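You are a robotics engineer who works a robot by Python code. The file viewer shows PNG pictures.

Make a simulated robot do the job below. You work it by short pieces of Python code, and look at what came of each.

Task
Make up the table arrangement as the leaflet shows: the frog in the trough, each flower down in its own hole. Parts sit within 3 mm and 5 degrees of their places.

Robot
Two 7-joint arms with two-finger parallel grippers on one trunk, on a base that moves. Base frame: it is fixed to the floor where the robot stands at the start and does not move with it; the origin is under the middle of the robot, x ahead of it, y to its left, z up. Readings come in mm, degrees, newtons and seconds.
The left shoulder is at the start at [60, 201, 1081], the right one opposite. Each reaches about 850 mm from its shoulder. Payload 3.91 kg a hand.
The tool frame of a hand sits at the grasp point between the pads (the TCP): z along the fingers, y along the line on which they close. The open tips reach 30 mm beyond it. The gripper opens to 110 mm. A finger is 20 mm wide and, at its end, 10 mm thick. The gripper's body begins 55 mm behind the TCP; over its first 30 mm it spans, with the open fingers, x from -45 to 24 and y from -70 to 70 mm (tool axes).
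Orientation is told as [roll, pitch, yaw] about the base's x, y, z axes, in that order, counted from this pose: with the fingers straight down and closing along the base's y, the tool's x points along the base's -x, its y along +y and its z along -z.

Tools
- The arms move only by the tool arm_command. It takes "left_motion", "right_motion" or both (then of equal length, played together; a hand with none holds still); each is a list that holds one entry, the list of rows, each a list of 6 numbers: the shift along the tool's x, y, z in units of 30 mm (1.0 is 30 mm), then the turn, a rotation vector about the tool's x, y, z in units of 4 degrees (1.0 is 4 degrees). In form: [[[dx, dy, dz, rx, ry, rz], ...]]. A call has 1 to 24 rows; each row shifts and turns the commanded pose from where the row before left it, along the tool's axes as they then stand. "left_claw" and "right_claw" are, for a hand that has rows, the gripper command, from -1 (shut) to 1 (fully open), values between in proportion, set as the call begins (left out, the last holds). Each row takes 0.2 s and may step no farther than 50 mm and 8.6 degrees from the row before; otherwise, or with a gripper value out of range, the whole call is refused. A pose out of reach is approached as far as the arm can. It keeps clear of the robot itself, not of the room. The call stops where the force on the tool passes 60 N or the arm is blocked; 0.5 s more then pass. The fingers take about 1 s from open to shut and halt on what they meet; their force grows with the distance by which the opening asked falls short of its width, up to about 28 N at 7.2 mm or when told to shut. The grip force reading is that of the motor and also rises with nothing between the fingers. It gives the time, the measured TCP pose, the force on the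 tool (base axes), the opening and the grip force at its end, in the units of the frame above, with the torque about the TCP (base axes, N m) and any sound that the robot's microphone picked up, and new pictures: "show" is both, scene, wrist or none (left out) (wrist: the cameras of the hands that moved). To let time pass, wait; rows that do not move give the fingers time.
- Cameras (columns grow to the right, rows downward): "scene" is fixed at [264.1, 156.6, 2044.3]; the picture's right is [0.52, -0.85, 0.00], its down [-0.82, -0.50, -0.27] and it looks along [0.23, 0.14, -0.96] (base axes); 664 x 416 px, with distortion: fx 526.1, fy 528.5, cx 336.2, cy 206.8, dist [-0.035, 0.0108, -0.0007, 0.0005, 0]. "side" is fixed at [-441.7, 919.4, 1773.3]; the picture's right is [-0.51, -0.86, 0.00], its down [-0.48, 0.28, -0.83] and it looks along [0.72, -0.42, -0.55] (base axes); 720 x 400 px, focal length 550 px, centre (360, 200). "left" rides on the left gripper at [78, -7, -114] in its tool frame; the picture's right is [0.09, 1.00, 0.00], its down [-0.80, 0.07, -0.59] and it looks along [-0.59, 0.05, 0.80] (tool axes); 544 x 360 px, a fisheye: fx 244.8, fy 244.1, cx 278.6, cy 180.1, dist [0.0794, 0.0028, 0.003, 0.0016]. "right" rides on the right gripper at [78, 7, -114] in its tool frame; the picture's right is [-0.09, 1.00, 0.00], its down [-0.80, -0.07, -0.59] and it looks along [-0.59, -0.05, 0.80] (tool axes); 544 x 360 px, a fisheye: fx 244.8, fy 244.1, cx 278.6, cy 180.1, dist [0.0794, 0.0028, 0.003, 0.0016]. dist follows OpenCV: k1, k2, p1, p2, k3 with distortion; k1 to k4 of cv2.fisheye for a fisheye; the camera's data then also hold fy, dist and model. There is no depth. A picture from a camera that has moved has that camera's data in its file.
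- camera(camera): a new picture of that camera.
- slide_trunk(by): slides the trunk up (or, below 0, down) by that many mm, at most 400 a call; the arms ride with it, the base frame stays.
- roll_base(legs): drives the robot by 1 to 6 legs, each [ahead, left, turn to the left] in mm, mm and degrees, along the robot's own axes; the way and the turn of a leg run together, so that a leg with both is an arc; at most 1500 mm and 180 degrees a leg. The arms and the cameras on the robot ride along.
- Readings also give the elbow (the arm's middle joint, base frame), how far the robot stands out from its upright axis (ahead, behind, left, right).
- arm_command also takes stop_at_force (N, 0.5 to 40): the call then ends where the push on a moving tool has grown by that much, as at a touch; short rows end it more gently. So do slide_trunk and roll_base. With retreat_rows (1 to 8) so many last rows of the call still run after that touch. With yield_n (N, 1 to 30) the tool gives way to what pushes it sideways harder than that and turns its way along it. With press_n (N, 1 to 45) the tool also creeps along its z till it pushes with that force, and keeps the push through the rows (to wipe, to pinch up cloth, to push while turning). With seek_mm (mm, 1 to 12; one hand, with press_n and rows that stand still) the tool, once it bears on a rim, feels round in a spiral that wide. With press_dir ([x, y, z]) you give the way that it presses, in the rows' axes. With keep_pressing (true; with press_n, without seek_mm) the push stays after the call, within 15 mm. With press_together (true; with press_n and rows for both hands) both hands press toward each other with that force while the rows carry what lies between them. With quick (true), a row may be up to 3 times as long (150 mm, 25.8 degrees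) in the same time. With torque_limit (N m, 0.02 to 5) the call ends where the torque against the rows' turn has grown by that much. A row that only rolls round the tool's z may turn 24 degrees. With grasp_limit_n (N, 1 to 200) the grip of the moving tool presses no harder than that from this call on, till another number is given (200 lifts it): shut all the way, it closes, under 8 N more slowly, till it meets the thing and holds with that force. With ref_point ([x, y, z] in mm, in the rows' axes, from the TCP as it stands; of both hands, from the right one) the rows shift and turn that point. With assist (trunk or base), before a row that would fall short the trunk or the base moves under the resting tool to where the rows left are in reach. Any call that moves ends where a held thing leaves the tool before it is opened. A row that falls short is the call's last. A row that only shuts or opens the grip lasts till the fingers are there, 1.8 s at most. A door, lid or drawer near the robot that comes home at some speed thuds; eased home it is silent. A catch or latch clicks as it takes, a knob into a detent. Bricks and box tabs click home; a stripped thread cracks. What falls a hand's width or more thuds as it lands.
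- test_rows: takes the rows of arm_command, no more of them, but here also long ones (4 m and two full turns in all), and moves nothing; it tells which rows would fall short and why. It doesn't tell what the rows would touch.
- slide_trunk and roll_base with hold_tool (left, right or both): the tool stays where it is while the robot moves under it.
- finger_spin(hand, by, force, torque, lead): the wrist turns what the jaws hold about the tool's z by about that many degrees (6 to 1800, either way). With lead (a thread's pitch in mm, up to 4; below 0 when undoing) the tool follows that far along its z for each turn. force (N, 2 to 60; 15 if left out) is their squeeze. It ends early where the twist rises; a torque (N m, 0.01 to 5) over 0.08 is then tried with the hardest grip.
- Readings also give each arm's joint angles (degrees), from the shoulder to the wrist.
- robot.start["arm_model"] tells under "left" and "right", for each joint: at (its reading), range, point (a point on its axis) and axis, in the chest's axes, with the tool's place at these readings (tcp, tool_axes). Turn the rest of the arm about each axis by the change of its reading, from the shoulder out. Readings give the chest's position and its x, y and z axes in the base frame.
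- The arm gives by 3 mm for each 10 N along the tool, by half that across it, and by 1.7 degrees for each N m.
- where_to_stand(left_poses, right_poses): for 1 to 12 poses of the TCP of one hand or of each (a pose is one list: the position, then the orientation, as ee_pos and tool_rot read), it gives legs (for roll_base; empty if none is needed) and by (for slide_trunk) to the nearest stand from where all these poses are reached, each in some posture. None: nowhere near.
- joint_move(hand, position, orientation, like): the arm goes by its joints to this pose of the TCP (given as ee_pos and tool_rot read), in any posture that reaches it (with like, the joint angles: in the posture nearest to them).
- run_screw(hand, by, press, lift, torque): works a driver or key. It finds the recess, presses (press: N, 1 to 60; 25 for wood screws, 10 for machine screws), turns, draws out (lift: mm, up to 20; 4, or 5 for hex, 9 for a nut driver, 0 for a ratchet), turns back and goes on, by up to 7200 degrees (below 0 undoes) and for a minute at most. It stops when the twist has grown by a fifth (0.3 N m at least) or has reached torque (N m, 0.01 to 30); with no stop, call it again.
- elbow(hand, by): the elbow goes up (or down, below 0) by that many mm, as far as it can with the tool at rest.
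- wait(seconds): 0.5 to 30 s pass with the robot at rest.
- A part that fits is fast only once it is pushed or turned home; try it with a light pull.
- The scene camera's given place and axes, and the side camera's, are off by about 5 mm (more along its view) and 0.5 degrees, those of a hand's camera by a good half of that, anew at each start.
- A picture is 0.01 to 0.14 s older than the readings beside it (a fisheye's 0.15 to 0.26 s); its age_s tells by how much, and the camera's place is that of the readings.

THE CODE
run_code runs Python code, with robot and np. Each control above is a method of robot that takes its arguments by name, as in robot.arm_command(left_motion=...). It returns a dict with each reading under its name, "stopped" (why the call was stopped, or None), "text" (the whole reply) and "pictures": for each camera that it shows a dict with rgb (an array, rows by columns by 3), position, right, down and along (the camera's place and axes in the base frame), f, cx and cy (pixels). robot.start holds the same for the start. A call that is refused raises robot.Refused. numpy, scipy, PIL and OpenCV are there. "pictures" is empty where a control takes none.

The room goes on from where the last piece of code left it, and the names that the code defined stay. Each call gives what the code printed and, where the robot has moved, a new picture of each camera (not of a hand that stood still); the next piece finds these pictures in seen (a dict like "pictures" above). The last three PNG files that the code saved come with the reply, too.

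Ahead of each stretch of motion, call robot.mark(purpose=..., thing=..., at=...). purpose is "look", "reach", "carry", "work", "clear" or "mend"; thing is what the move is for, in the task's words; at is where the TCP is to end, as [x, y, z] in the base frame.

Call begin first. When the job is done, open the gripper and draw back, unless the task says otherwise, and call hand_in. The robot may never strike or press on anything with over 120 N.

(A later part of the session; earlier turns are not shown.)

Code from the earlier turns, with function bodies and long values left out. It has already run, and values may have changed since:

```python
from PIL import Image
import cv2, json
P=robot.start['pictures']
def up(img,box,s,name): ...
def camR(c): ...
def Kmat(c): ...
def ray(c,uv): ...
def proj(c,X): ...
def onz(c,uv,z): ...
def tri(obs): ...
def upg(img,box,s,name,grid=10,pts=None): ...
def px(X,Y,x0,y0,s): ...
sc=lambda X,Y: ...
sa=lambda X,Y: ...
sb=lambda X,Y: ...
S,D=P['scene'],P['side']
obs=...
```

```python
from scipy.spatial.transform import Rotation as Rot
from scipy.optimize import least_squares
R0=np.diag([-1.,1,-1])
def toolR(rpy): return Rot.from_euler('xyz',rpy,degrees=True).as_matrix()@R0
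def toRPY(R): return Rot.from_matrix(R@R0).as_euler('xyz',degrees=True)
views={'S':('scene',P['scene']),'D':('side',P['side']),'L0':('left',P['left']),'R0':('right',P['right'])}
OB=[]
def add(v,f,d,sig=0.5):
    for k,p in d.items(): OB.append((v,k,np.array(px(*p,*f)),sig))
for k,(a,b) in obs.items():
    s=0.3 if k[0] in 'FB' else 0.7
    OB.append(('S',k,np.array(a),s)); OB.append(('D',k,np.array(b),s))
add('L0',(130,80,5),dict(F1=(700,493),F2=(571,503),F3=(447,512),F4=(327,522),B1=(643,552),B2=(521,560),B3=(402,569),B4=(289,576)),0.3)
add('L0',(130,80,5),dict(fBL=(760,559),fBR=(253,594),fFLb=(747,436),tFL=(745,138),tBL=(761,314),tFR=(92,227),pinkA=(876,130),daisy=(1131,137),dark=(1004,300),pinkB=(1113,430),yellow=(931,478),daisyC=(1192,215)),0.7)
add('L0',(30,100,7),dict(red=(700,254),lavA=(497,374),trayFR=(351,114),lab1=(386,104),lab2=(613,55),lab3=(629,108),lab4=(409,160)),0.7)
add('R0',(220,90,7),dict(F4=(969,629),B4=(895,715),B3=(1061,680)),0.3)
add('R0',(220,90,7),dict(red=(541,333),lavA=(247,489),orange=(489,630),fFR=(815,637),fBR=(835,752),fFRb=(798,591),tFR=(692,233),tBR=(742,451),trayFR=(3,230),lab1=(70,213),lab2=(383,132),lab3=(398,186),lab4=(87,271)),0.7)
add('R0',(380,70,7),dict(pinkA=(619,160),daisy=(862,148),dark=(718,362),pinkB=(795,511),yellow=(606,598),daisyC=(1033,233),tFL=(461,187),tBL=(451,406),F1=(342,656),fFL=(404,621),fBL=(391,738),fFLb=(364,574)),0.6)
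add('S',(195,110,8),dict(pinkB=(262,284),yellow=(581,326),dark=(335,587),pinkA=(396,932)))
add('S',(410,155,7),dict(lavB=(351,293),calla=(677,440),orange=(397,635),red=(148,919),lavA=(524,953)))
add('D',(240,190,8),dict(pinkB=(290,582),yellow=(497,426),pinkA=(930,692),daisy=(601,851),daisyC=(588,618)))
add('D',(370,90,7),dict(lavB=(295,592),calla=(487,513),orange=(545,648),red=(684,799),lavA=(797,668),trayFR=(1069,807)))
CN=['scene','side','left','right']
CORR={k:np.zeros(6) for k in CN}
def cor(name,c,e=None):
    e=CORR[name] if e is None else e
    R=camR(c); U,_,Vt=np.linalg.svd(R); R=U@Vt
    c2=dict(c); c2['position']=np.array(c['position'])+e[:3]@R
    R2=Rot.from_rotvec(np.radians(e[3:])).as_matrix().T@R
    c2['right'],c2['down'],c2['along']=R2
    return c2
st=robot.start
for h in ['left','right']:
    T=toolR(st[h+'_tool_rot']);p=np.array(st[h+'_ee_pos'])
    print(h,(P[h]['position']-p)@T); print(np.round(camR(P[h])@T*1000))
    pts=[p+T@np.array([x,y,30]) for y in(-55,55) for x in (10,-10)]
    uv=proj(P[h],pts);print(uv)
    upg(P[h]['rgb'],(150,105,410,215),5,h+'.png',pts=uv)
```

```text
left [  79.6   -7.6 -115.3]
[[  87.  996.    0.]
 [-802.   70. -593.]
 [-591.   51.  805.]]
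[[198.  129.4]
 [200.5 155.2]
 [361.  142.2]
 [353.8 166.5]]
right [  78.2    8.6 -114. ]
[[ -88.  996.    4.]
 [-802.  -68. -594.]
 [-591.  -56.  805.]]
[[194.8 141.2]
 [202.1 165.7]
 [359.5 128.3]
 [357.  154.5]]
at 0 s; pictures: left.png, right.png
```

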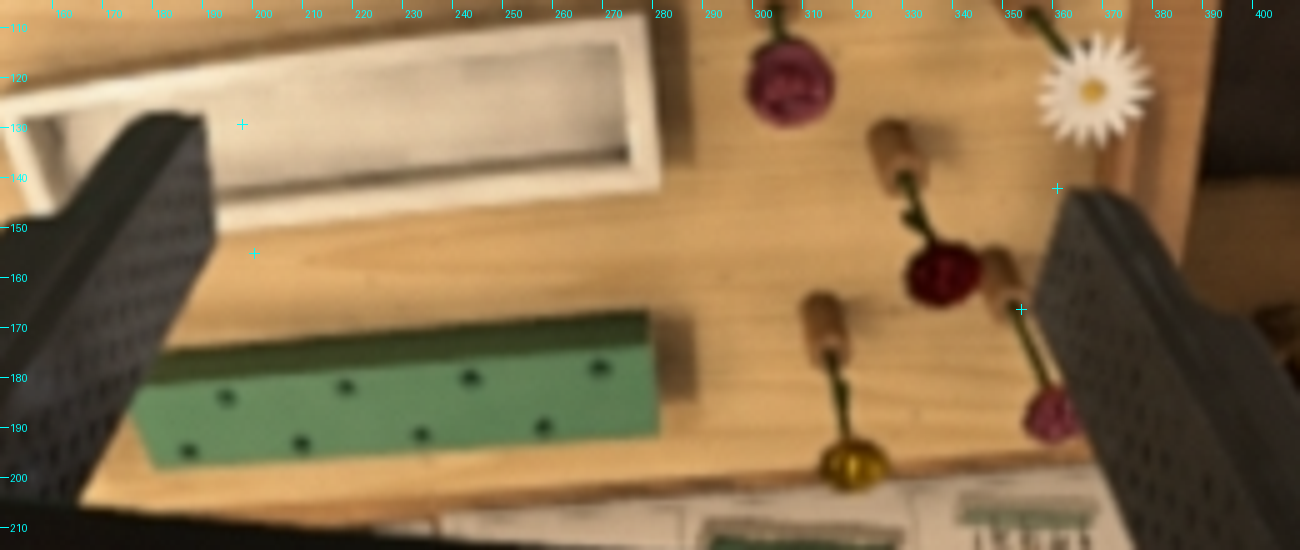

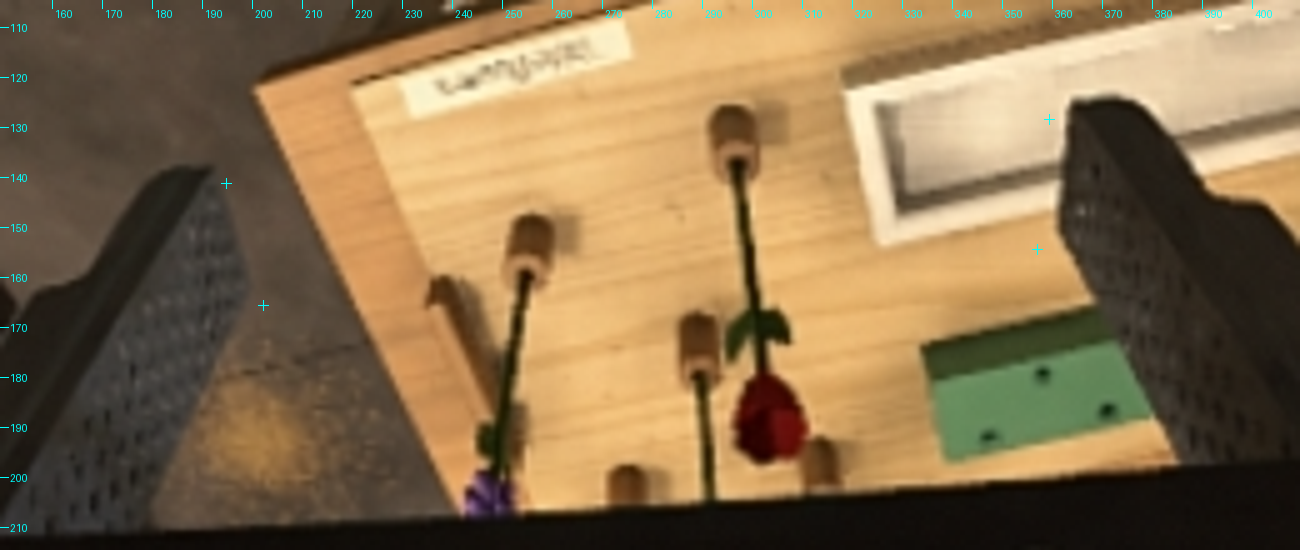

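```python
def nomcam(h):
    # nominal camera in tool frame
    s=-1 if h=='left' else 1
    c=dict(P[h]); c['position']=np.array([78,7*s,-114.])
    c['right']=np.array([-0.088*s,0.996,0]); c['down']=np.array([-0.802,-0.070*s,-0.593]); c['along']=np.array([-0.591,-0.052*s,0.805])
    return c
FT={'left':[px(*p,150,105,5) for p in [(204,116),(217,238),(1069,191),(1034,298)]],
    'right':[px(*p,150,105,5) for p in [(214,167),(251,278),(1072,101),(1059,228)]]}
PT={}
def BA(verbose=True,extra=None,vsig=(0.7,0.1)):
    from collections import Counter
    cnt=Counter(k for v,k,_,_ in OB)
    names=[k for k in cnt if cnt[k]>=2]
    for k in names:
        if k not in PT:
            PT[k]=tri([(cor(*views[v]),uv) for v,kk,uv,s in OB if kk==k])[0]
    idx={k:i for i,k in enumerate(names)}
    hv=[v for v in views if views[v][0] in('left','right')]
    byv={v:[(idx[k],uv,s) for vv,k,uv,s in OB if vv==v and k in idx] for v in views}
    byv={v:(np.array([a[0] for a in l]),np.array([a[1] for a in l]),np.array([a[2] for a in l])) for v,l in byv.items() if l}
    n0=24+3+6*len(hv)
    x0=np.r_[np.concatenate([CORR[k] for k in CN]),[58,30,9],np.zeros(6*len(hv)),np.concatenate([PT[k] for k in names])]
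    def res(x,show=False):
        E={k:x[6*i:6*i+6] for i,k in enumerate(CN)}
        w,zt,hw=x[24:27]; X=x[n0:].reshape(-1,3); r=[]
        for v,(ii,uv,s) in byv.items():
            nm,c=views[v]; e=E[nm].copy()
            if v in hv:
                j=27+6*hv.index(v); e=e+x[j:j+6]
            d=np.atleast_2d(proj(cor(nm,c,e),X[ii]))-uv
            if show: print(v,'rms',np.round(np.sqrt((d**2).mean()),2),[(names[i],np.round(q,1).tolist()) for i,q in zip(ii,d) if np.hypot(*q)>1.3])
            r.append((d/s[:,None]).ravel())
        for k in CN:
            sg=np.array([4,4,7,.4,.4,.4]) if k in('scene','side') else np.array([2,2,3.5,.25,.25,.25])
            r.append(E[k]/sg)
        r.append(x[27:n0]/np.tile([vsig[0]]*3+[vsig[1]]*3,len(hv)))
        for h in FT:
            pts=[[a,y,zt] for y in(-w,w) for a in (hw,-hw)]
            d=proj(cor(h,nomcam(h),E[h]),pts)-np.array(FT[h])
            if show: print(h,'fingers',d.ravel())
            r.append(d.ravel()/0.8)
        r.append([(w-57)/2,(zt-30)/1,(hw-10)/1])
        Q={k:X[i] for k,i in idx.items()}
        for grp in LEVEL:
            z=np.array([Q[k][2] for k in grp if k in Q])
            if len(z)>1: r.append((z-z.mean())/0.5)
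        if extra: r.append(extra(Q))
        return np.concatenate(r)
    o=least_squares(res,x0,loss='soft_l1',f_scale=2)
    x=o.x
    for i,k in enumerate(CN): CORR[k]=x[6*i:6*i+6]
    for k,i in idx.items(): PT[k]=x[n0+3*i:n0+3*i+3]
    global VC,SD
    VC={v:x[27+6*j:33+6*j] for j,v in enumerate(hv)}
    C=np.linalg.inv(o.jac.T@o.jac); sd=np.sqrt(np.diag(C))
    SD={k:sd[n0+3*i:n0+3*i+3] for k,i in idx.items()}
    if verbose:
        res(x,True)
        for k in CN: print(k,np.round(CORR[k],2).tolist())
        print('finger',x[24:27])
LEVEL=[['F1','F2','F3','F4','B1','B2','B3','B4'],['fBL','fFL','fBR','fFR'],['tBL','tFL','tBR','tFR'],['pinkA','pinkB','daisy','dark','yellow','red','lavA','lavB','calla','orange'],['fFLb','fFRb','lab1','lab2','lab3','lab4','trayFR']]
BA()
for k in PT: print(k,PT[k],SD[k])
```

```text
S rms 0.14 []
D rms 0.21 []
L0 rms 0.25 []
R0 rms 0.2 []
left fingers [ 0.1 -0.1 -0.  -0.2  0.1 -0.6  0.   0.8]
right fingers [ 0.4  0.2 -0.3  0.8 -0.1  0.3 -0.  -0.8]
scene [2.16, 2.77, -7.36, -0.57, 0.59, -0.2]
side [-1.7, 0.39, 1.45, -0.14, 0.02, -0.11]
left [0.92, -0.11, 1.67, -0.06, 0.14, -0.27]
right [0.28, 2.66, 0.05, 0.02, 0.03, -0.19]
finger [57.5 30.3  9.2]
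F1 [578.5 387.4 925.7] [2.8 1.5 3.9]
F2 [590.8 322.5 925.8] [2.8 1.4 3.9]
F3 [603.3 257.9 925.7] [2.9 1.3 3.9]
F4 [616.3 192.4 925.5] [2.9 1.3 3.9]
B1 [619.2 361.1 925.8] [3.  1.5 3.9]
B2 [631.6 296.6 925.8] [3.  1.4 3.9]
B3 [644.  231.8 925.7] [3.1 1.3 3.9]
B4 [656.2 166.6 925.7] [3.1 1.3 3.9]
fBL [618.3 421.9 925.8] [3.2 1.9 4. ]
fFL [562.6 410.5 925.9] [2.9 1.9 4. ]
fBR [671.6 143.4 925.9] [3.4 1.7 4. ]
fFR [616.  132.6 925.8] [3.2 1.6 4. ]
fFLb [562.5 410.8 891.8] [3.  1.9 4.2]
fFRb [616.9 132.1 891.8] [3.3 1.7 4.2]
tBL [476.5 408.5 920.1] [2.5 1.7 3.9]
tFL [394.2 392.2 920.1] [2.2 1.6 3.9]
tBR [536.  103.5 920.1] [2.8 1.6 3.9]
tFR [453.7  87.6 920. ] [2.4 1.5 3.9]
pinkA [380.4 446.4 932.2] [2.1 1.7 3.8]
daisy [369.4 556.1 932.2] [2.2 2.1 3.8]
dark [453.5 516.2 932.2] [2.5 2.1 3.8]
pinkB [516.9 584.5 932.2] [2.7 2.3 3.8]
yellow [553.8 500.  932.2] [2.8 2.  3.8]
daisyC [ 369.4  556.  1015.2] [2.2 2.1 3.5]
red [480.3  36.9 932.2] [2.5 1.6 3.8]
lavA [531.5 -65.9 932.3] [2.8 2.  3.8]
trayFR [ 443.8 -140.4  891.6] [2.8 2.6 4.3]
lab1 [ 440.6 -117.8  891.7] [2.7 2.6 4.3]
lab2 [422.2  -9.2 891.7] [2.6 2.  4.3]
lab3 [442.   -6.4 891.7] [2.6 2.  4.3]
lab4 [ 463.3 -115.3  891.7] [2.8 2.6 4.3]
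orange [597.3  12.9 932.2] [3.1 1.7 3.8]
lavB [686.9  76.6 932.2] [3.4 1.8 3.8]
calla [698.7 -34.  932.3] [3.6 2.  3.8]
at 0 s; pictures: none, as the robot has not moved
```

```python
def avg(name,n=8):
    L=[robot.camera(camera=name)['pictures'][name] for i in range(n)]
    c=dict(L[-1]); c['rgb']=np.clip(np.mean([l['rgb'].astype(float) for l in L],0)+.5,0,255).astype(np.uint8); return c
Sa=avg('scene');Da=avg('side');La=avg('left',4);Ra=avg('right',4)
print(La['position'],Ra['position'],P['left']['position'],P['right']['position'])
TH=np.radians(11.0);U=np.array([np.cos(TH),np.sin(TH),0]);V=np.array([-np.sin(TH),np.cos(TH),0]);Z=np.array([0,0,1.])
from PIL import ImageDraw
def rect(c,O,A,B,ar,br,s,grid=10):
    # picture of the plane O+a*A+b*B, a to the right, b upward
    a=np.arange(ar[0],ar[1],1/s);b=np.arange(br[1],br[0],-1/s)
    aa,bb=np.meshgrid(a,b)
    X=O+aa[...,None]*A+bb[...,None]*B
    uv=proj(c,X.reshape(-1,3)).reshape(*aa.shape,2).astype(np.float32)
    im=Image.fromarray(cv2.remap(c['rgb'],uv[...,0],uv[...,1],cv2.INTER_CUBIC))
    d=ImageDraw.Draw(im)
    if grid:
        for x in range(int(np.ceil(ar[0]/grid))*grid,int(ar[1]),grid):
            X=(x-ar[0])*s; d.line([X,0,X,6],fill=(0,255,255)); d.text((X+2,6),str(x),fill=(0,255,255))
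        for y in range(int(np.ceil(br[0]/grid))*grid,int(br[1]),grid):
            Y=(br[1]-y)*s; d.line([0,Y,6,Y],fill=(0,255,255)); d.text((8,Y-5),str(y),fill=(0,255,255))
    return im
def hcat(L):
    W=sum(i.width for i in L);H=max(i.height for i in L);o=Image.new('RGB',(W,H));x=0
    for i in L:o.paste(i,(x,0));x+=i.width
    return o
def vcat(L):
    W=max(i.width for i in L);H=sum(i.height for i in L);o=Image.new('RGB',(W,H));y=0
    for i in L:o.paste(i,(0,y));y+=i.height
    return o
def elev(c,p,zr,s=4,w=30):
    d=p-c['position'];d[2]=0;d/=np.linalg.norm(d);A=np.cross(d,Z)
    return rect(c,np.array([p[0],p[1],0]),A,Z,(-w,w),zr,s)
Dc=cor('side',Da);Sc=cor('scene',Sa);Lc=cor('left',La);Rc=cor('right',Ra)
hcat([elev(Dc,PT[k],(880,1180),3.5,35) for k in ['red','lavA','lavB','calla','orange']]).save('a.png')
vcat([hcat([elev(c,PT[k],(900,1050),3.5,35) for k in ['pinkA','daisy','yellow','pinkB','dark']]) for c in (Dc,Rc)]).save('b.png')
TC=np.mean([PT[k] for k in['tBL','tFL','tBR','tFR']],0)
vcat([rect(c,TC,-V,U,(-170,170),(-55,55),3.5) for c in (Sc,Dc,Lc)]).save('c.png')
```

```text
[ 215.4  376.1 1424.9] [ 231.7   18.4 1426.5] [ 215.4  376.1 1424.9] [ 231.7   18.4 1426.5]
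at 0 s; pictures: a.png, b.png, c.png
```

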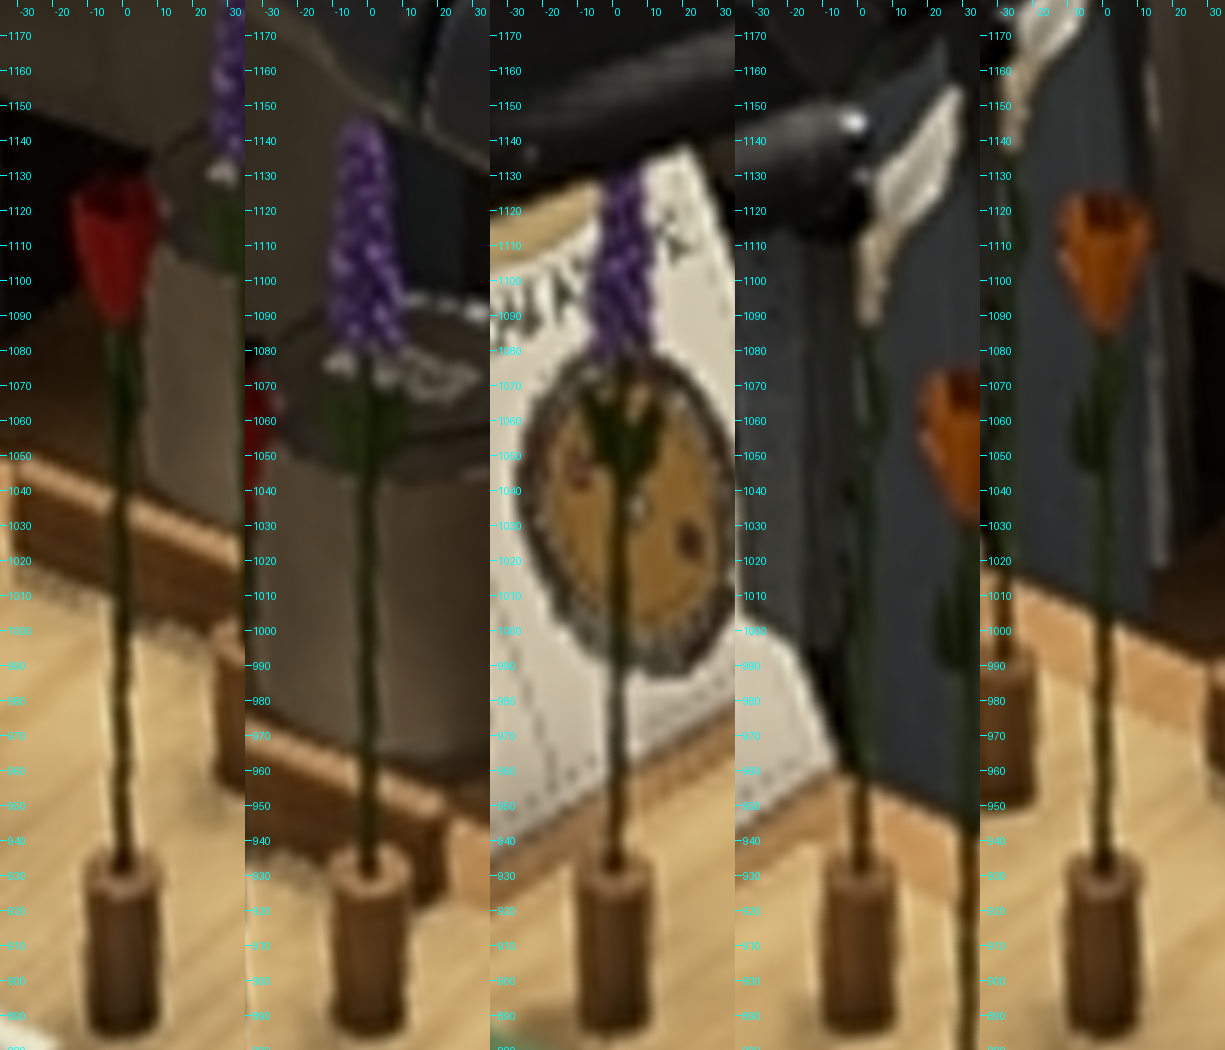

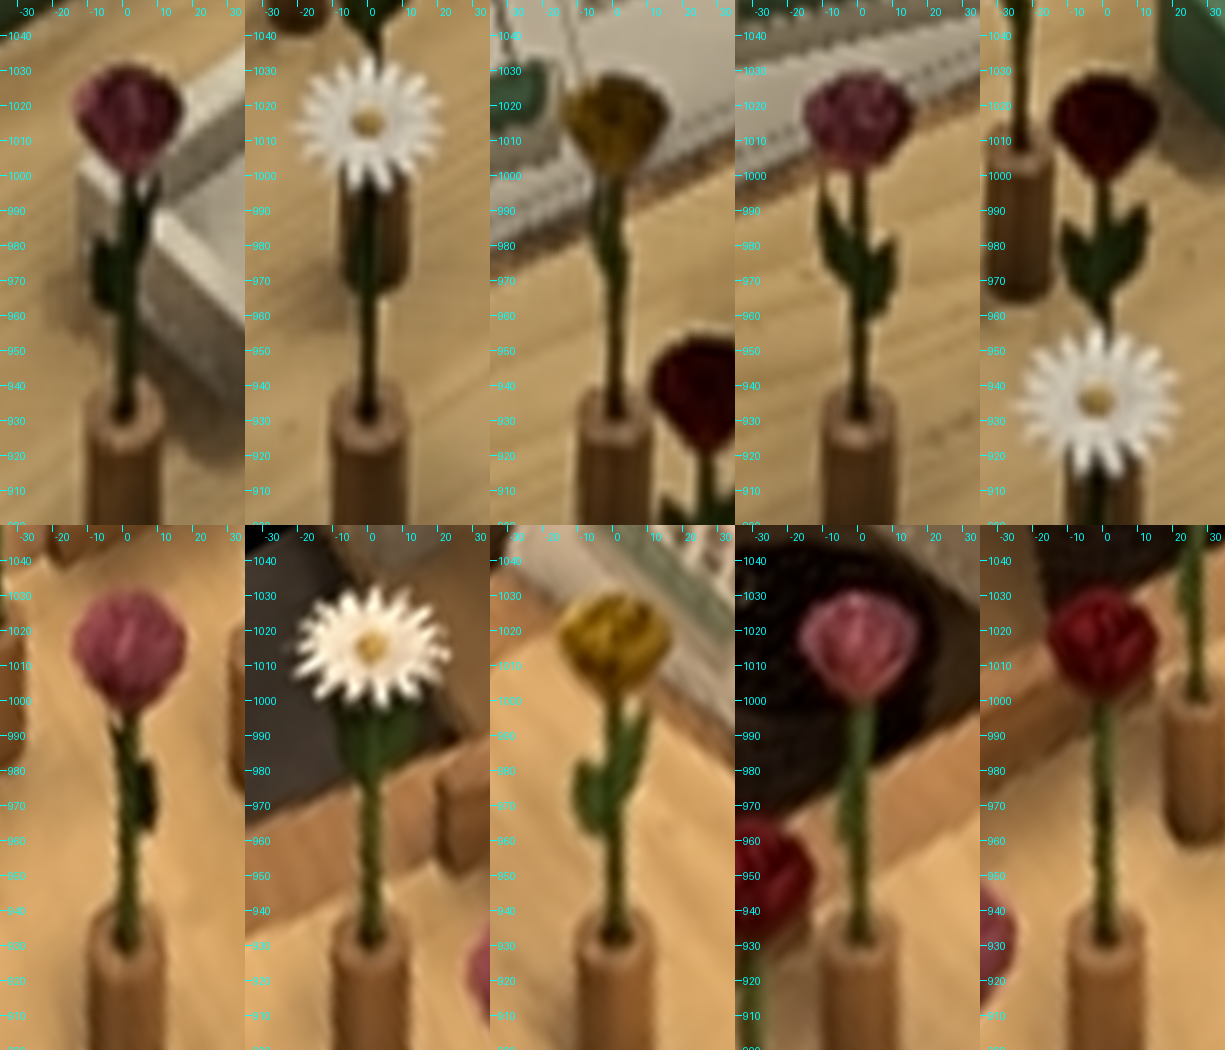

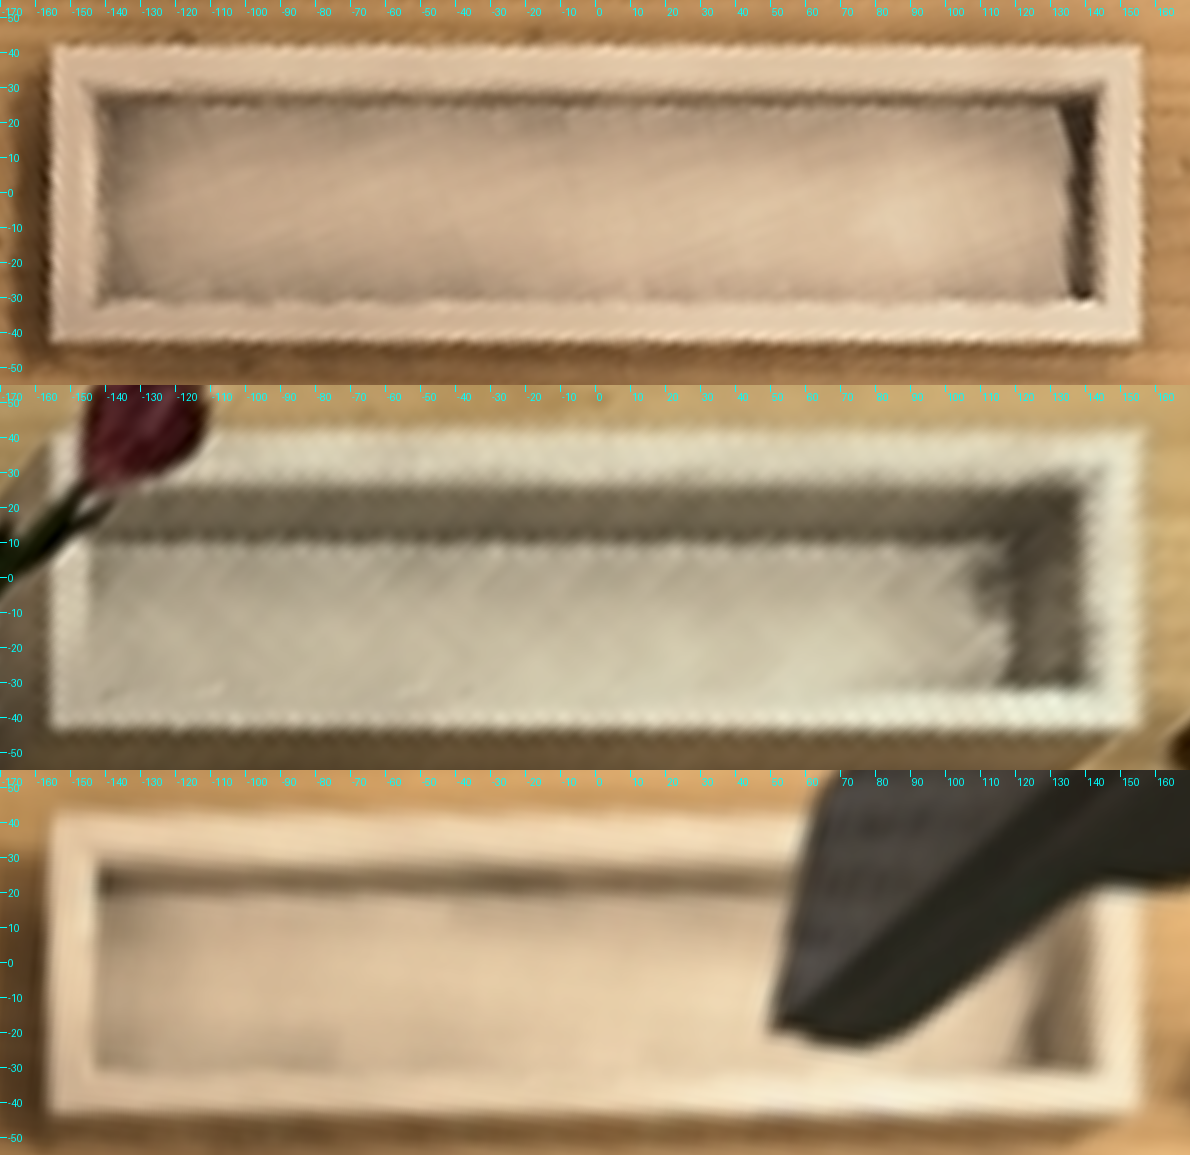

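```python
pl=np.array(st['left_ee_pos']);pr=np.array(st['right_ee_pos'])
Tl=toolR(st['left_tool_rot']);Tr=toolR(st['right_tool_rot'])
upg(Da['rgb'],(350,0,500,180),6,'a.png',pts=proj(Dc,[pl,pl+Tl@[78,-7,-114],pl+Tl@[-45,70,-55],pl+Tl@[24,70,-55],pl+Tl@[24,-70,-55],pl+Tl@[0,0,-208],pl+Tl@[0,58,30],pl+Tl@[0,-58,30]]))
upg(Da['rgb'],(490,0,640,130),6,'b.png',pts=proj(Dc,[pr,pr+Tr@[78,7,-114],pr+Tr@[-45,70,-55],pr+Tr@[24,70,-55],pr+Tr@[24,-70,-55],pr+Tr@[0,0,-208],pr+Tr@[0,58,30],pr+Tr@[0,-58,30]]))
upg(Sa['rgb'],(100,150,280,300),6,'c.png',pts=proj(Sc,[pl,pl+Tl@[78,-7,-114],pl+Tl@[0,0,-208]]))
def tuv(p): d=np.array(p)-TC; return np.array([d@U,d@V,p[2]])
def fuv(u,v,z): p=TC+u*U+v*V; p[2]=z; return p
for k in ['pinkA','daisy','dark','yellow','pinkB','red','lavA','orange','lavB','calla','F1','F2','F3','F4','B1','B2','B3','B4','fBL','fFR','trayFR']: print(k,tuv(PT[k]))
X,e=tri([(Sc,px(1035,315,410,155,7)),(Dc,px(603,40,370,90,7))]);print('calla tip',tuv(X),e)
X,e=tri([(Sc,px(1078,848,200,0,6)),(Dc,px(1143,668,150,90,6))]);print('leaflet foot',tuv(X),e)
X,e=tri([(Sc,px(1296,148,200,0,6)),(Dc,px(925,70,150,90,6))]);print('leaflet top',tuv(X),e)
```

```text
pinkA [-45.3 210.9 932.2]
daisy [-35.2 320.8 932.2]
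dark [ 39.7 265.5 932.2]
yellow [135.1 230.5 932.2]
pinkB [115.1 320.5 932.2]
red [ -25.4 -210.1  932.2]
lavA [   5.3 -320.7  932.3]
orange [  85.  -256.   932.2]
lavB [ 185.1 -210.5  932.2]
calla [ 175.5 -321.4  932.3]
F1 [137.9 115.2 925.7]
F2 [137.6  49.2 925.8]
F3 [137.5 -16.6 925.7]
F4 [137.8 -83.4 925.5]
B1 [172.8  81.7 925.8]
B2 [172.7  16.  925.8]
B3 [172.5 -50.  925.7]
B4 [ 172.1 -116.4  925.7]
fBL [183.6 141.5 925.8]
fFR [ 126.1 -142.1  925.8]
trayFR [ -95.1 -377.2  891.6]
calla tip [ 161.3 -347.9 1151.1] [array([0.2, 0.9]), array([-0.5, -0.1])]
leaflet foot [262.8   2.1 891.6] [array([0. , 0.2]), array([-0.1, -0.1])]
leaflet top [ 411.8    2.9 1151.2] [array([-0. , -0.1]), array([0., 0.])]
at 0 s; pictures: a.png, b.png, c.png
```

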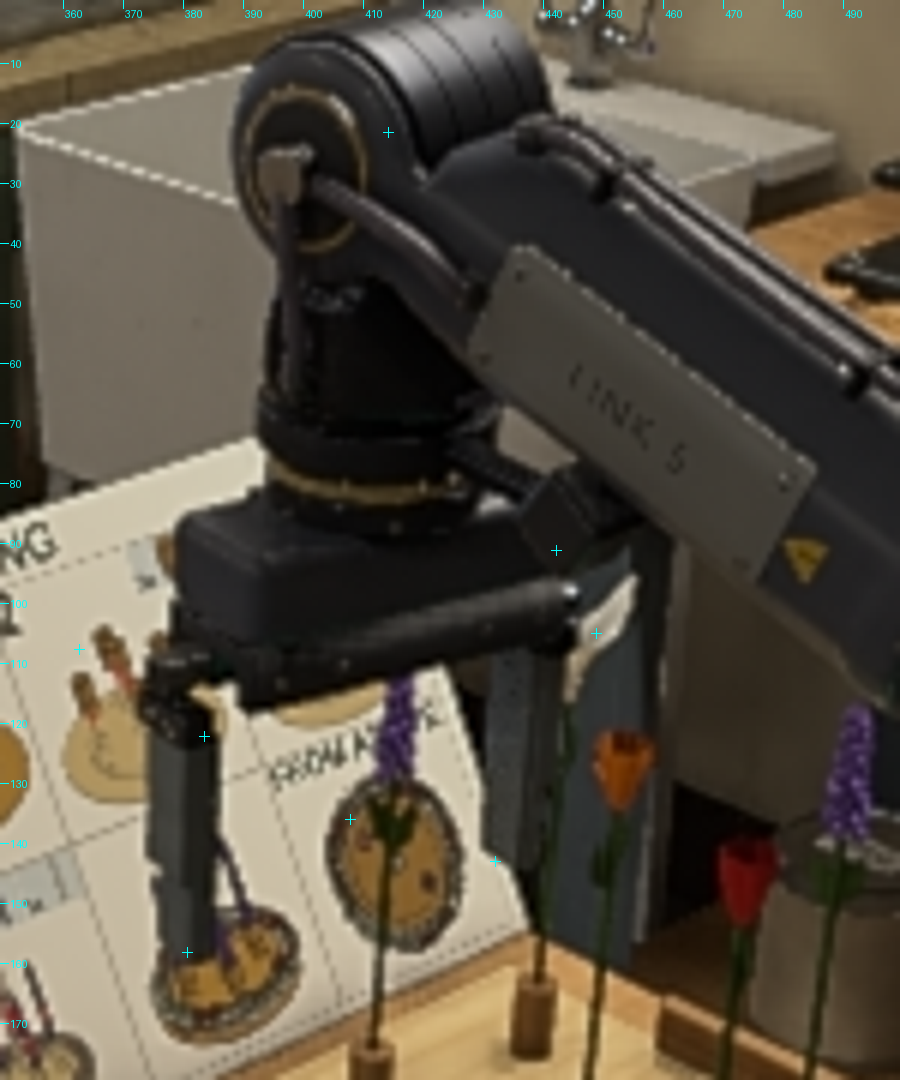

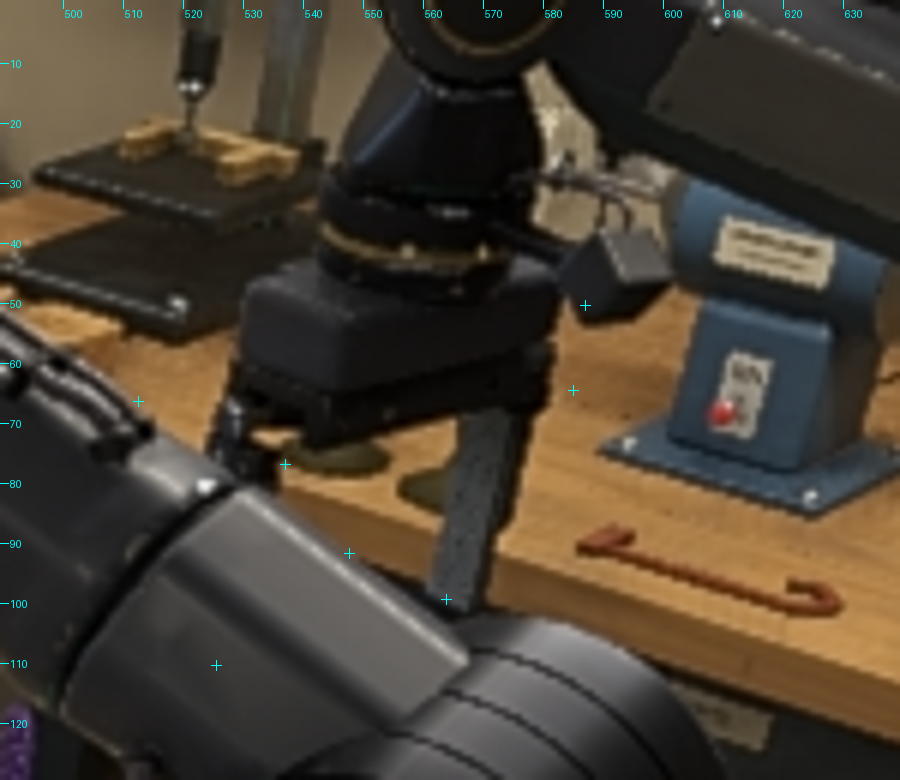

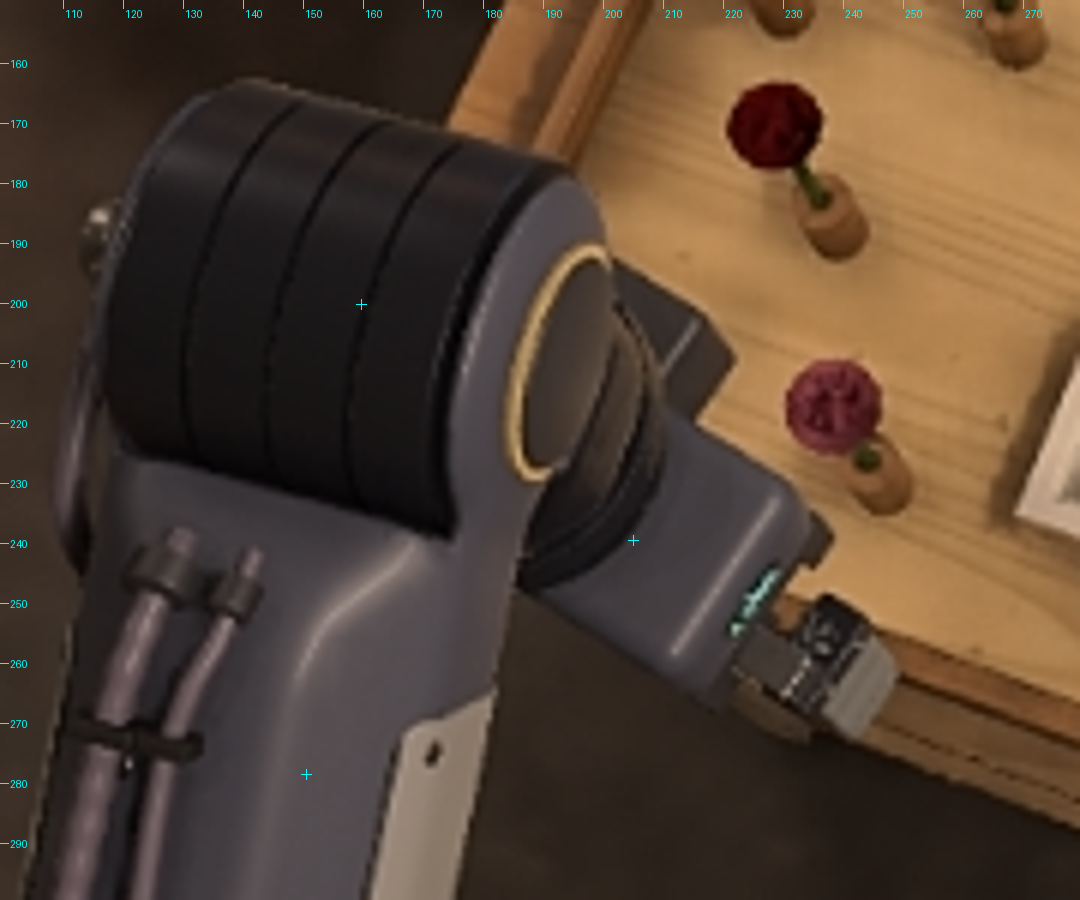

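```python
from scipy.interpolate import PchipInterpolator
from scipy.spatial.transform import Slerp
AM=st['arm_model'];CH=np.array(st['chest position'])
def FK(h,q,ch=None):
    m=AM[h];R=np.eye(3);t=np.zeros(3);pts=[]
    for i in range(7):
        p=np.array(m['point'][i]);a=np.array(m['axis'][i]);a=a/np.linalg.norm(a)
        pts.append(R@p+t)
        Ri=Rot.from_rotvec(a*np.radians(q[i]-m['at'][i])).as_matrix()
        t=R@(p-Ri@p)+t;R=R@Ri
    ch=CH if ch is None else ch
    return R@np.array(m['tcp'])+t+ch,R@np.array(m['tool_axes']).T,np.array(pts)+ch
def ori(psi,tilt):
    # fingers point along table heading psi, tilt below the level; camera under the hand
    return (Rot.from_euler('z',11+psi,degrees=True)*Rot.from_euler('y',-(90-tilt),degrees=True)).as_matrix()@R0
CMD={h:(np.array(st[h+'_ee_pos']),toolR(st[h+'_tool_rot'])) for h in('left','right')}
def path(p0,R0_,wps,v=38,w=7.5,n=None,ease=True):
    # wps: list of (position, R); smooth curve, eased at both ends
    Ps=np.array([p0]+[a for a,b in wps],float);Rs=Rot.from_matrix([R0_]+[b for a,b in wps])
    ang=np.degrees((Rs[:-1].inv()*Rs[1:]).magnitude())
    seg=np.maximum(np.maximum(np.linalg.norm(np.diff(Ps,axis=0),axis=1)/v,ang/w),1e-3)
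    s=np.r_[0,np.cumsum(seg)]
    f=PchipInterpolator(s,Ps);sl=Slerp(s,Rs)
    N=n or max(2,int(np.ceil(s[-1]+(2 if ease else 0))))
    while True:
        wt=np.ones(N)
        if ease and N>=4: wt[0]=.45;wt[-1]=.3;wt[-2]=.7;wt[1]=min(wt[1],.85)
        t=np.clip(np.cumsum(wt)/wt.sum()*s[-1],0,s[-1])
        out=list(zip(f(t),sl(t).as_matrix()))
        rows=torows(p0,R0_,out);a=np.array(rows)
        if np.linalg.norm(a[:,:3],axis=1).max()*30<49 and np.linalg.norm(a[:,3:],axis=1).max()*4<8.5: return out
        N+=1
def torows(p,R,poses):
    rows=[]
    for q,Q in poses:
        rows.append(list(map(float,np.r_[R.T@(q-p)/30,np.degrees(Rot.from_matrix(R.T@Q).as_rotvec())/4])));p,R=q,Q
    return rows
def claw(mm): return float(np.clip(mm/55-1,-1,1))
LOG=[]
def brief(r,h):
    print(h,'t',r['t'],'stop',r['stopped'],'pos',np.array(r[h+'_ee_pos']),'uvz',tuv(r[h+'_ee_pos']),'rot',r[h+'_tool_rot'],'F',r[h+'_force'],'M',r[h+'_moment'],'open',r[h+'_opening'],r[h+'_grasp_force'])
    print('   q',r[h+'_joint angles'],'elbow',tuv(r[h+'_elbow']),'chest',r['chest position'],'meas-cmd',np.array(r[h+'_ee_pos'])-CMD[h][0],np.round(np.degrees(Rot.from_matrix(toolR(r[h+'_tool_rot'])@CMD[h][1].T).as_rotvec()),2).tolist())
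def play(h,poses,op=None,**kw):
    global last
    for i in range(0,len(poses),24):
        ps=poses[i:i+24];a={h+'_motion':[torows(*CMD[h],ps)]}
        if op is not None: a[h+'_claw']=claw(op)
        r=robot.arm_command(**a,**kw);last=r;LOG.append((h,ps[-1],r))
        CMD[h]=ps[-1]
        brief(r,h)
        if r['stopped']:
            CMD[h]=(np.array(r[h+'_ee_pos']),toolR(r[h+'_tool_rot']));print(r['text']);break
    return r
def go(h,wps,op=None,v=38,w=7.5,n=None,**kw): return play(h,path(*CMD[h],wps,v,w,n),op,**kw)
def test(h,poses,frm=None):
    r=robot.test_rows(**{h+'_motion':[torows(*(frm or CMD[h]),poses)]});return r
FC=np.mean([PT[k] for k in LEVEL[0]],0);print(FC,tuv(FC))
for psi in (90,-90):
    ps=path(*CMD['left'],[(np.array([FC[0],FC[1],1005]),ori(psi,90))])
    r=test('left',ps);print(len(ps),r)
```

```text
[617.5 277.  925.7] [155.1  -0.5 925.7]
16 {'stopped': None, 'text': 'every row is in reach', 'every row is in reach': '', 'pictures': {}}
15 {'stopped': None, 'text': 'every row is in reach', 'every row is in reach': '', 'pictures': {}}
at 0 s; pictures: scene, side
```

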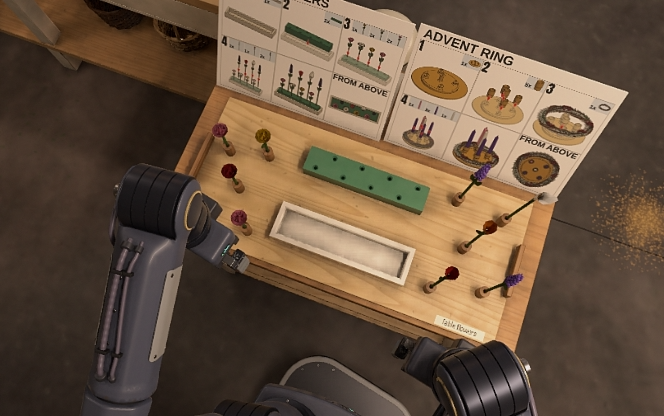

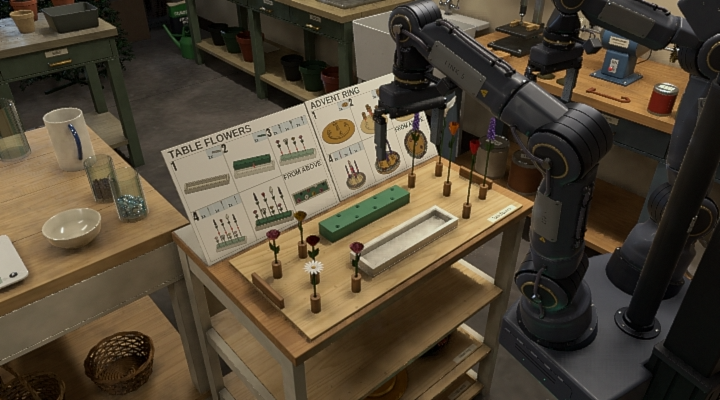

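```python
def IK(h,q,p,R,it=30):
    q=np.array(q,float);rg=np.array(AM[h]['range'])
    for k in range(it):
        a,A,_=FK(h,q);e=np.r_[(p-a)/200,Rot.from_matrix(R@A.T).as_rotvec()]
        if np.linalg.norm(e)<1e-4:break
        J=np.zeros((6,7))
        for i in range(7):
            d=q.copy();d[i]+=.05;b,B,_=FK(h,d);J[:,i]=np.r_[(b-a)/200,Rot.from_matrix(B@A.T).as_rotvec()]/np.radians(.05)
        q=np.clip(q+np.degrees(J.T@np.linalg.solve(J@J.T+1e-3*np.eye(6),e)),rg[:,0],rg[:,1])
    return q,np.linalg.norm(e)
def sim(h,q,frm,seq):
    for name,p,R in seq:
        mx=0
        for a,b in path(*frm,[(p,R)]):
            q2,e=IK(h,q,a,b);mx=max(mx,np.abs(q2-q).max());q=q2
        frm=(p,R);pts=FK(h,q)[2]
        print('%-8s'%name,np.round(q),'err %.3f step %.0f'%(e,mx),'elbow',np.round(tuv(pts[3])),'wrist',np.round(tuv(pts[5])))
    return q
def tcp(g,R,d=20): return g-d*R[:,2]
def S_(name,u,v,z,psi,tilt): R=ori(psi,tilt); return (name,tcp(fuv(u,v,z),R),R)
for psi in (90,-90):
    print(psi)
    sim('left',st['left_joint angles'],CMD['left'],[S_('frog',155,0,926,psi,90),S_('trough',0,0,932,psi,90),
      S_('pinkA',-45,211,954,0,45),S_('F4',-17,-83,954,-20,45),S_('yellow',135,230,954,30,45),S_('F3',-17,-17,954,0,45),
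      S_('daisy',-35,321,954,0,45),S_('F2',-17,49,954,0,45),S_('pinkB',115,320,954,-40,45),S_('F1',-17,115,954,0,45)])
sim('right',st['right_joint angles'],CMD['right'],[S_('red',-25,-210,1033,10,35),S_('B2',17,16,1033,15,35),S_('lavA',5,-321,1033,0,35),S_('B1',17,82,1033,0,35),S_('calla',175,-321,1033,30,35),S_('B3',17,-50,1033,15,35),S_('lavB',185,-210,1033,-30,35),S_('B4',17,-116,1033,0,35)])
```

```text
90
frog     [  8.  53.   6.  58. -27.  69. 107.] err 0.000 step 10 elbow [-125.   83. 1260.] wrist [ 155.    0. 1151.]
trough   [  6.  31.   5. 101. -29.  52. 118.] err 0.000 step 8 elbow [-218.  115. 1349.] wrist [   0.    0. 1157.]
pinkA    [ 113.   20.   73.  131. -164.    7.  116.] err 0.000 step 38 elbow [-411.  245. 1344.] wrist [-204.  211. 1113.]
F4       [  38.   32.   51.  135. -129.   40.  102.] err 0.000 step 11 elbow [-230.  203. 1313.] wrist [-166.  -29. 1113.]
yellow   [  51.   35.   36.   99. -108.   39.   93.] err 0.000 step 6 elbow [-243.  239. 1292.] wrist [  -3.  151. 1113.]
F3       [  39.   29.   49.  137. -125.   50.  115.] err 0.000 step 6 elbow [-245.  201. 1325.] wrist [-176.  -17. 1113.]
daisy    [ 114.   26.   64.  113. -164.  -10.  106.] err 0.000 step 14 elbow [-422.  271. 1320.] wrist [-194.  321. 1113.]
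F2       [  61.   23.   56.  138. -132.   39.  110.] err 0.000 step 10 elbow [-301.  231. 1333.] wrist [-176.   49. 1113.]
pinkB    [  66.   44.   27.   61. -164.  -57.   88.] err 0.000 step 11 elbow [-262.  293. 1239.] wrist [  -7.  422. 1113.]
F1       [  87.   25.   70.  135. -133.   29.   97.] err 0.000 step 14 elbow [-355.  267. 1319.] wrist [-176.  115. 1113.]
-90
frog     [ 14.  54.  20.  58. -38.  73. -68.] err 0.000 step 6 elbow [-122.  110. 1244.] wrist [ 155.    0. 1151.]
trough   [ 18.  32.  21. 101. -38.  56. -55.] err 0.000 step 8 elbow [-212.  147. 1332.] wrist [   0.    0. 1157.]
pinkA    [113.  21.  73. 131.  21.  -7. -69.] err 0.000 step 15 elbow [-413.  247. 1342.] wrist [-204.  211. 1113.]
F4       [ 40.  34.  53. 135.  52. -42. -79.] err 0.000 step 11 elbow [-227.  210. 1305.] wrist [-167.  -29. 1113.]
yellow   [ 53.  36.  40.  99.  71. -41. -88.] err 0.000 step 6 elbow [-244.  247. 1285.] wrist [  -3.  150. 1113.]
F3       [ 41.  30.  52. 137.  56. -52. -67.] err 0.000 step 6 elbow [-243.  209. 1318.] wrist [-176.  -17. 1113.]
daisy    [115.  28.  67. 113.   3.   9. -62.] err 0.000 step 11 elbow [-428.  276. 1314.] wrist [-194.  321. 1113.]
F2       [ 53.  20.  46. 138.  45. -35. -64.] err 0.000 step 12 elbow [-302.  210. 1349.] wrist [-176.   49. 1113.]
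pinkB    [ 73.  47.  41.  61.   3.  56. -85.] err 0.000 step 11 elbow [-278.  312. 1220.] wrist [  -7.  422. 1113.]
F1       [ 74.  17.  53. 135.  34. -22. -65.] err 0.000 step 12 elbow [-344.  223. 1353.] wrist [-176.  115. 1113.]
red      [ -53.   31.  -19.  122. -133.   22.  139.] err 0.000 step 35 elbow [-375. -351. 1401.] wrist [-206. -242. 1162.]
B2       [-70.  57. -20.  87. -78.  21. 100.] err 0.000 step 11 elbow [-353. -197. 1344.] wrist [-161.  -32. 1162.]
lavA     [ -45.   28.  -27.  122. -142.   19.  144.] err 0.000 step 12 elbow [-372. -382. 1400.] wrist [-179. -321. 1162.]
B1       [-73.  71. -15.  64. -58.  45.  91.] err 0.000 step 14 elbow [-346. -138. 1292.] wrist [-167.   82. 1162.]
calla    [-37.  59. -54.  77. -86. -45.  84.] err 0.000 step 13 elbow [-239. -305. 1307.] wrist [  15. -413. 1162.]
B3       [-83.  60. -46.  98. -54.  -1.  86.] err 0.000 step 5 elbow [-408. -161. 1341.] wrist [-161.  -98. 1162.]
lavB     [-53.  72. -37.  57. -40.  43.  82.] err 0.000 step 8 elbow [-256. -199. 1269.] wrist [  25. -118. 1162.]
B4       [-85.  59. -50. 102. -55.   8.  96.] err 0.000 step 8 elbow [-418. -160. 1343.] wrist [-167. -116. 1162.]
at 0 s; pictures: none, as the robot has not moved
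```

```python
RF=ori(-90,90)
robot.mark(purpose='reach',thing='frog',at=[float(FC[0]),float(FC[1]),946.])
r=go('left',[(np.array([FC[0]-25,FC[1]+8,1075]),ori(-80,90)),(np.array([FC[0],FC[1],1000]),RF)],op=82,show='both')
print(r['text'])
```

```text
left t 4.2 stop None pos [ 617.9  273.8 1003.5] uvz [ 154.9   -3.8 1003.5] rot [-0.3, 0.0, -78.9] F [-0.4, -0.5, -0.4] M [-0.01, 0.0, 0.03] open 82.1 0.0
   q [13.7, 50.6, 24.9, 55.7, -39.7, 80.7, -67.8] elbow [-135.6  113.3 1261.1] chest [1.3, 0.8, 1080.3] meas-cmd [ 0.4 -3.2  3.5] [-0.06, 0.29, 0.1]
t: 4.2
left_ee_pos: [617.9, 273.8, 1003.5]
left_tool_rot: [-0.3, 0.0, -78.9]
left_force: [-0.4, -0.5, -0.4]
left_moment: [-0.01, 0.0, 0.03]
left_opening: 82.1
left_grasp_force: 0.0
left_joint angles: [13.7, 50.6, 24.9, 55.7, -39.7, 80.7, -67.8]
left_elbow: [310.4, 333.3, 1261.1]
right_ee_pos: [310.0, 10.1, 1312.4]
right_tool_rot: [0.0, 0.1, 0.0]
right_force: [-0.3, -0.3, 0.3]
right_moment: [0.0, 0.03, 0.01]
right_opening: 109.9
right_grasp_force: 0.1
right_joint angles: [-54.6, 20.0, 0.2, 66.0, -12.3, 110.2, 52.2]
right_elbow: [128.3, -218.9, 1408.7]
left joints allow a turn about the tool's z of: [110.0, -260.0]
trunk travel left (down, up): [-525.0, 65.0]
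robot x, y, heading: [-2.1, -1.3, 0.2]
stands out: [677.0, 287.0, 409.0, 300.0]
chest position: [1.3, 0.8, 1080.3]
chest axes: [[1.0, 0.0, -0.002], [0.0, 1.0, -0.0007], [0.002, 0.0007, 1.0]]
at 4 s; pictures: scene, left, side
```

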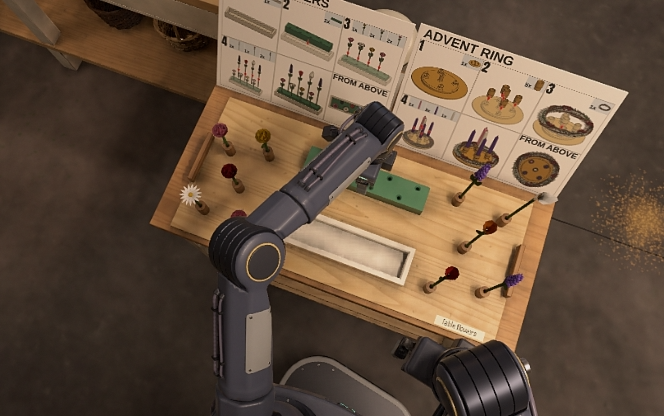

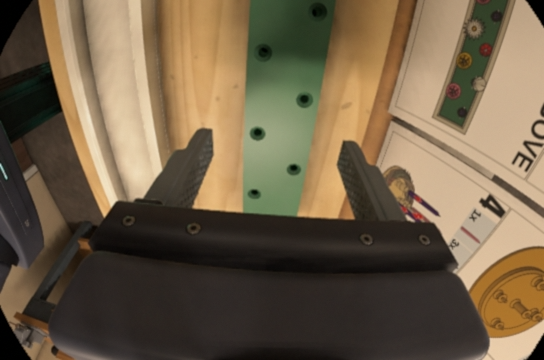

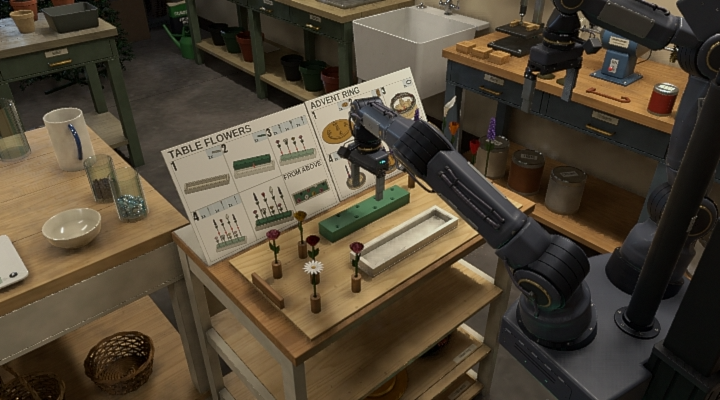

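```python
L1=avg('left',4)
def chk(r,h,c=None):
    p,R,_=FK(h,r[h+'_joint angles'],np.zeros(3));A=np.array(r['chest axes']).T
    print('FK',A@p+r['chest position'],toRPY(A@R),'read',r[h+'_ee_pos'])
    if c is not None:
        T=toolR(r[h+'_tool_rot']);print('cam in tool',(c['position']-r[h+'_ee_pos'])@T,'tcp by cam',c['position']-T@nomcam(h)['position'])
chk(r,'left',L1);chk(st,'left',P['left'])
print(seen['left']['position'],r['pictures']['left']['position'],L1['position'])
c=cor('left',L1)
ks=['B1','F2','B2','F3','B3','F4']
upg(L1['rgb'],(220,0,360,215),5,'a.png',pts=proj(c,[PT[k] for k in ks]))
Image.fromarray(L1['rgb'][0:150,400:544]).resize((144*7,150*7),Image.BICUBIC).rotate(90,expand=True).save('b.png')
def holefit(c,X,r=3.0,z=None):
    # dark centroid round the predicted place
    uv=proj(c,X);rad=np.linalg.norm(proj(c,X+r*np.array(c['right']))-uv)
    g=c['rgb'].astype(float).mean(2);R_=max(3,rad*1.5)
    for it in range(4):
        yy,xx=np.mgrid[0:g.shape[0],0:g.shape[1]];m=np.hypot(xx-uv[0],yy-uv[1])<(R_*(1.8 if it==0 else 1))
        lo=g[m].min();hi=np.percentile(g[m],85);w=np.clip((lo+.5*(hi-lo))-g[m],0,None)
        uv=np.array([(xx[m]*w).sum(),(yy[m]*w).sum()])/w.sum()
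    return uv
for k in ks: print(k,proj(c,PT[k]),holefit(c,PT[k]))
```

```text
FK [ 614.9  273.9 1003.4] [ -0.3   0.1 -79. ] read [617.9, 273.8, 1003.5]
cam in tool [  78.7   -8.8 -112.2] tcp by cam [ 616.   274.1 1001.7]
FK [ 292.6  380.9 1312.4] [-0.   0.  -0.1] read [295.0, 383.8, 1309.6]
cam in tool [  79.6   -7.6 -115.3] tcp by cam [ 293.4  383.2 1310.9]
[ 594.7  349.4 1115.7] [ 594.7  349.4 1115.7] [ 594.7  349.4 1115.7]
B1 [317.3  12.6] [315.6  11.5]
F2 [263.   52.4] [264.   49.8]
B2 [304.6  99.2] [303.7  98.5]
F3 [257.8 132.1] [257.3 131.8]
B3 [293.9 168. ] [293.3 167.4]
F4 [255.1 192.7] [254.2 191.9]
at 4 s; pictures: a.png, b.png
```

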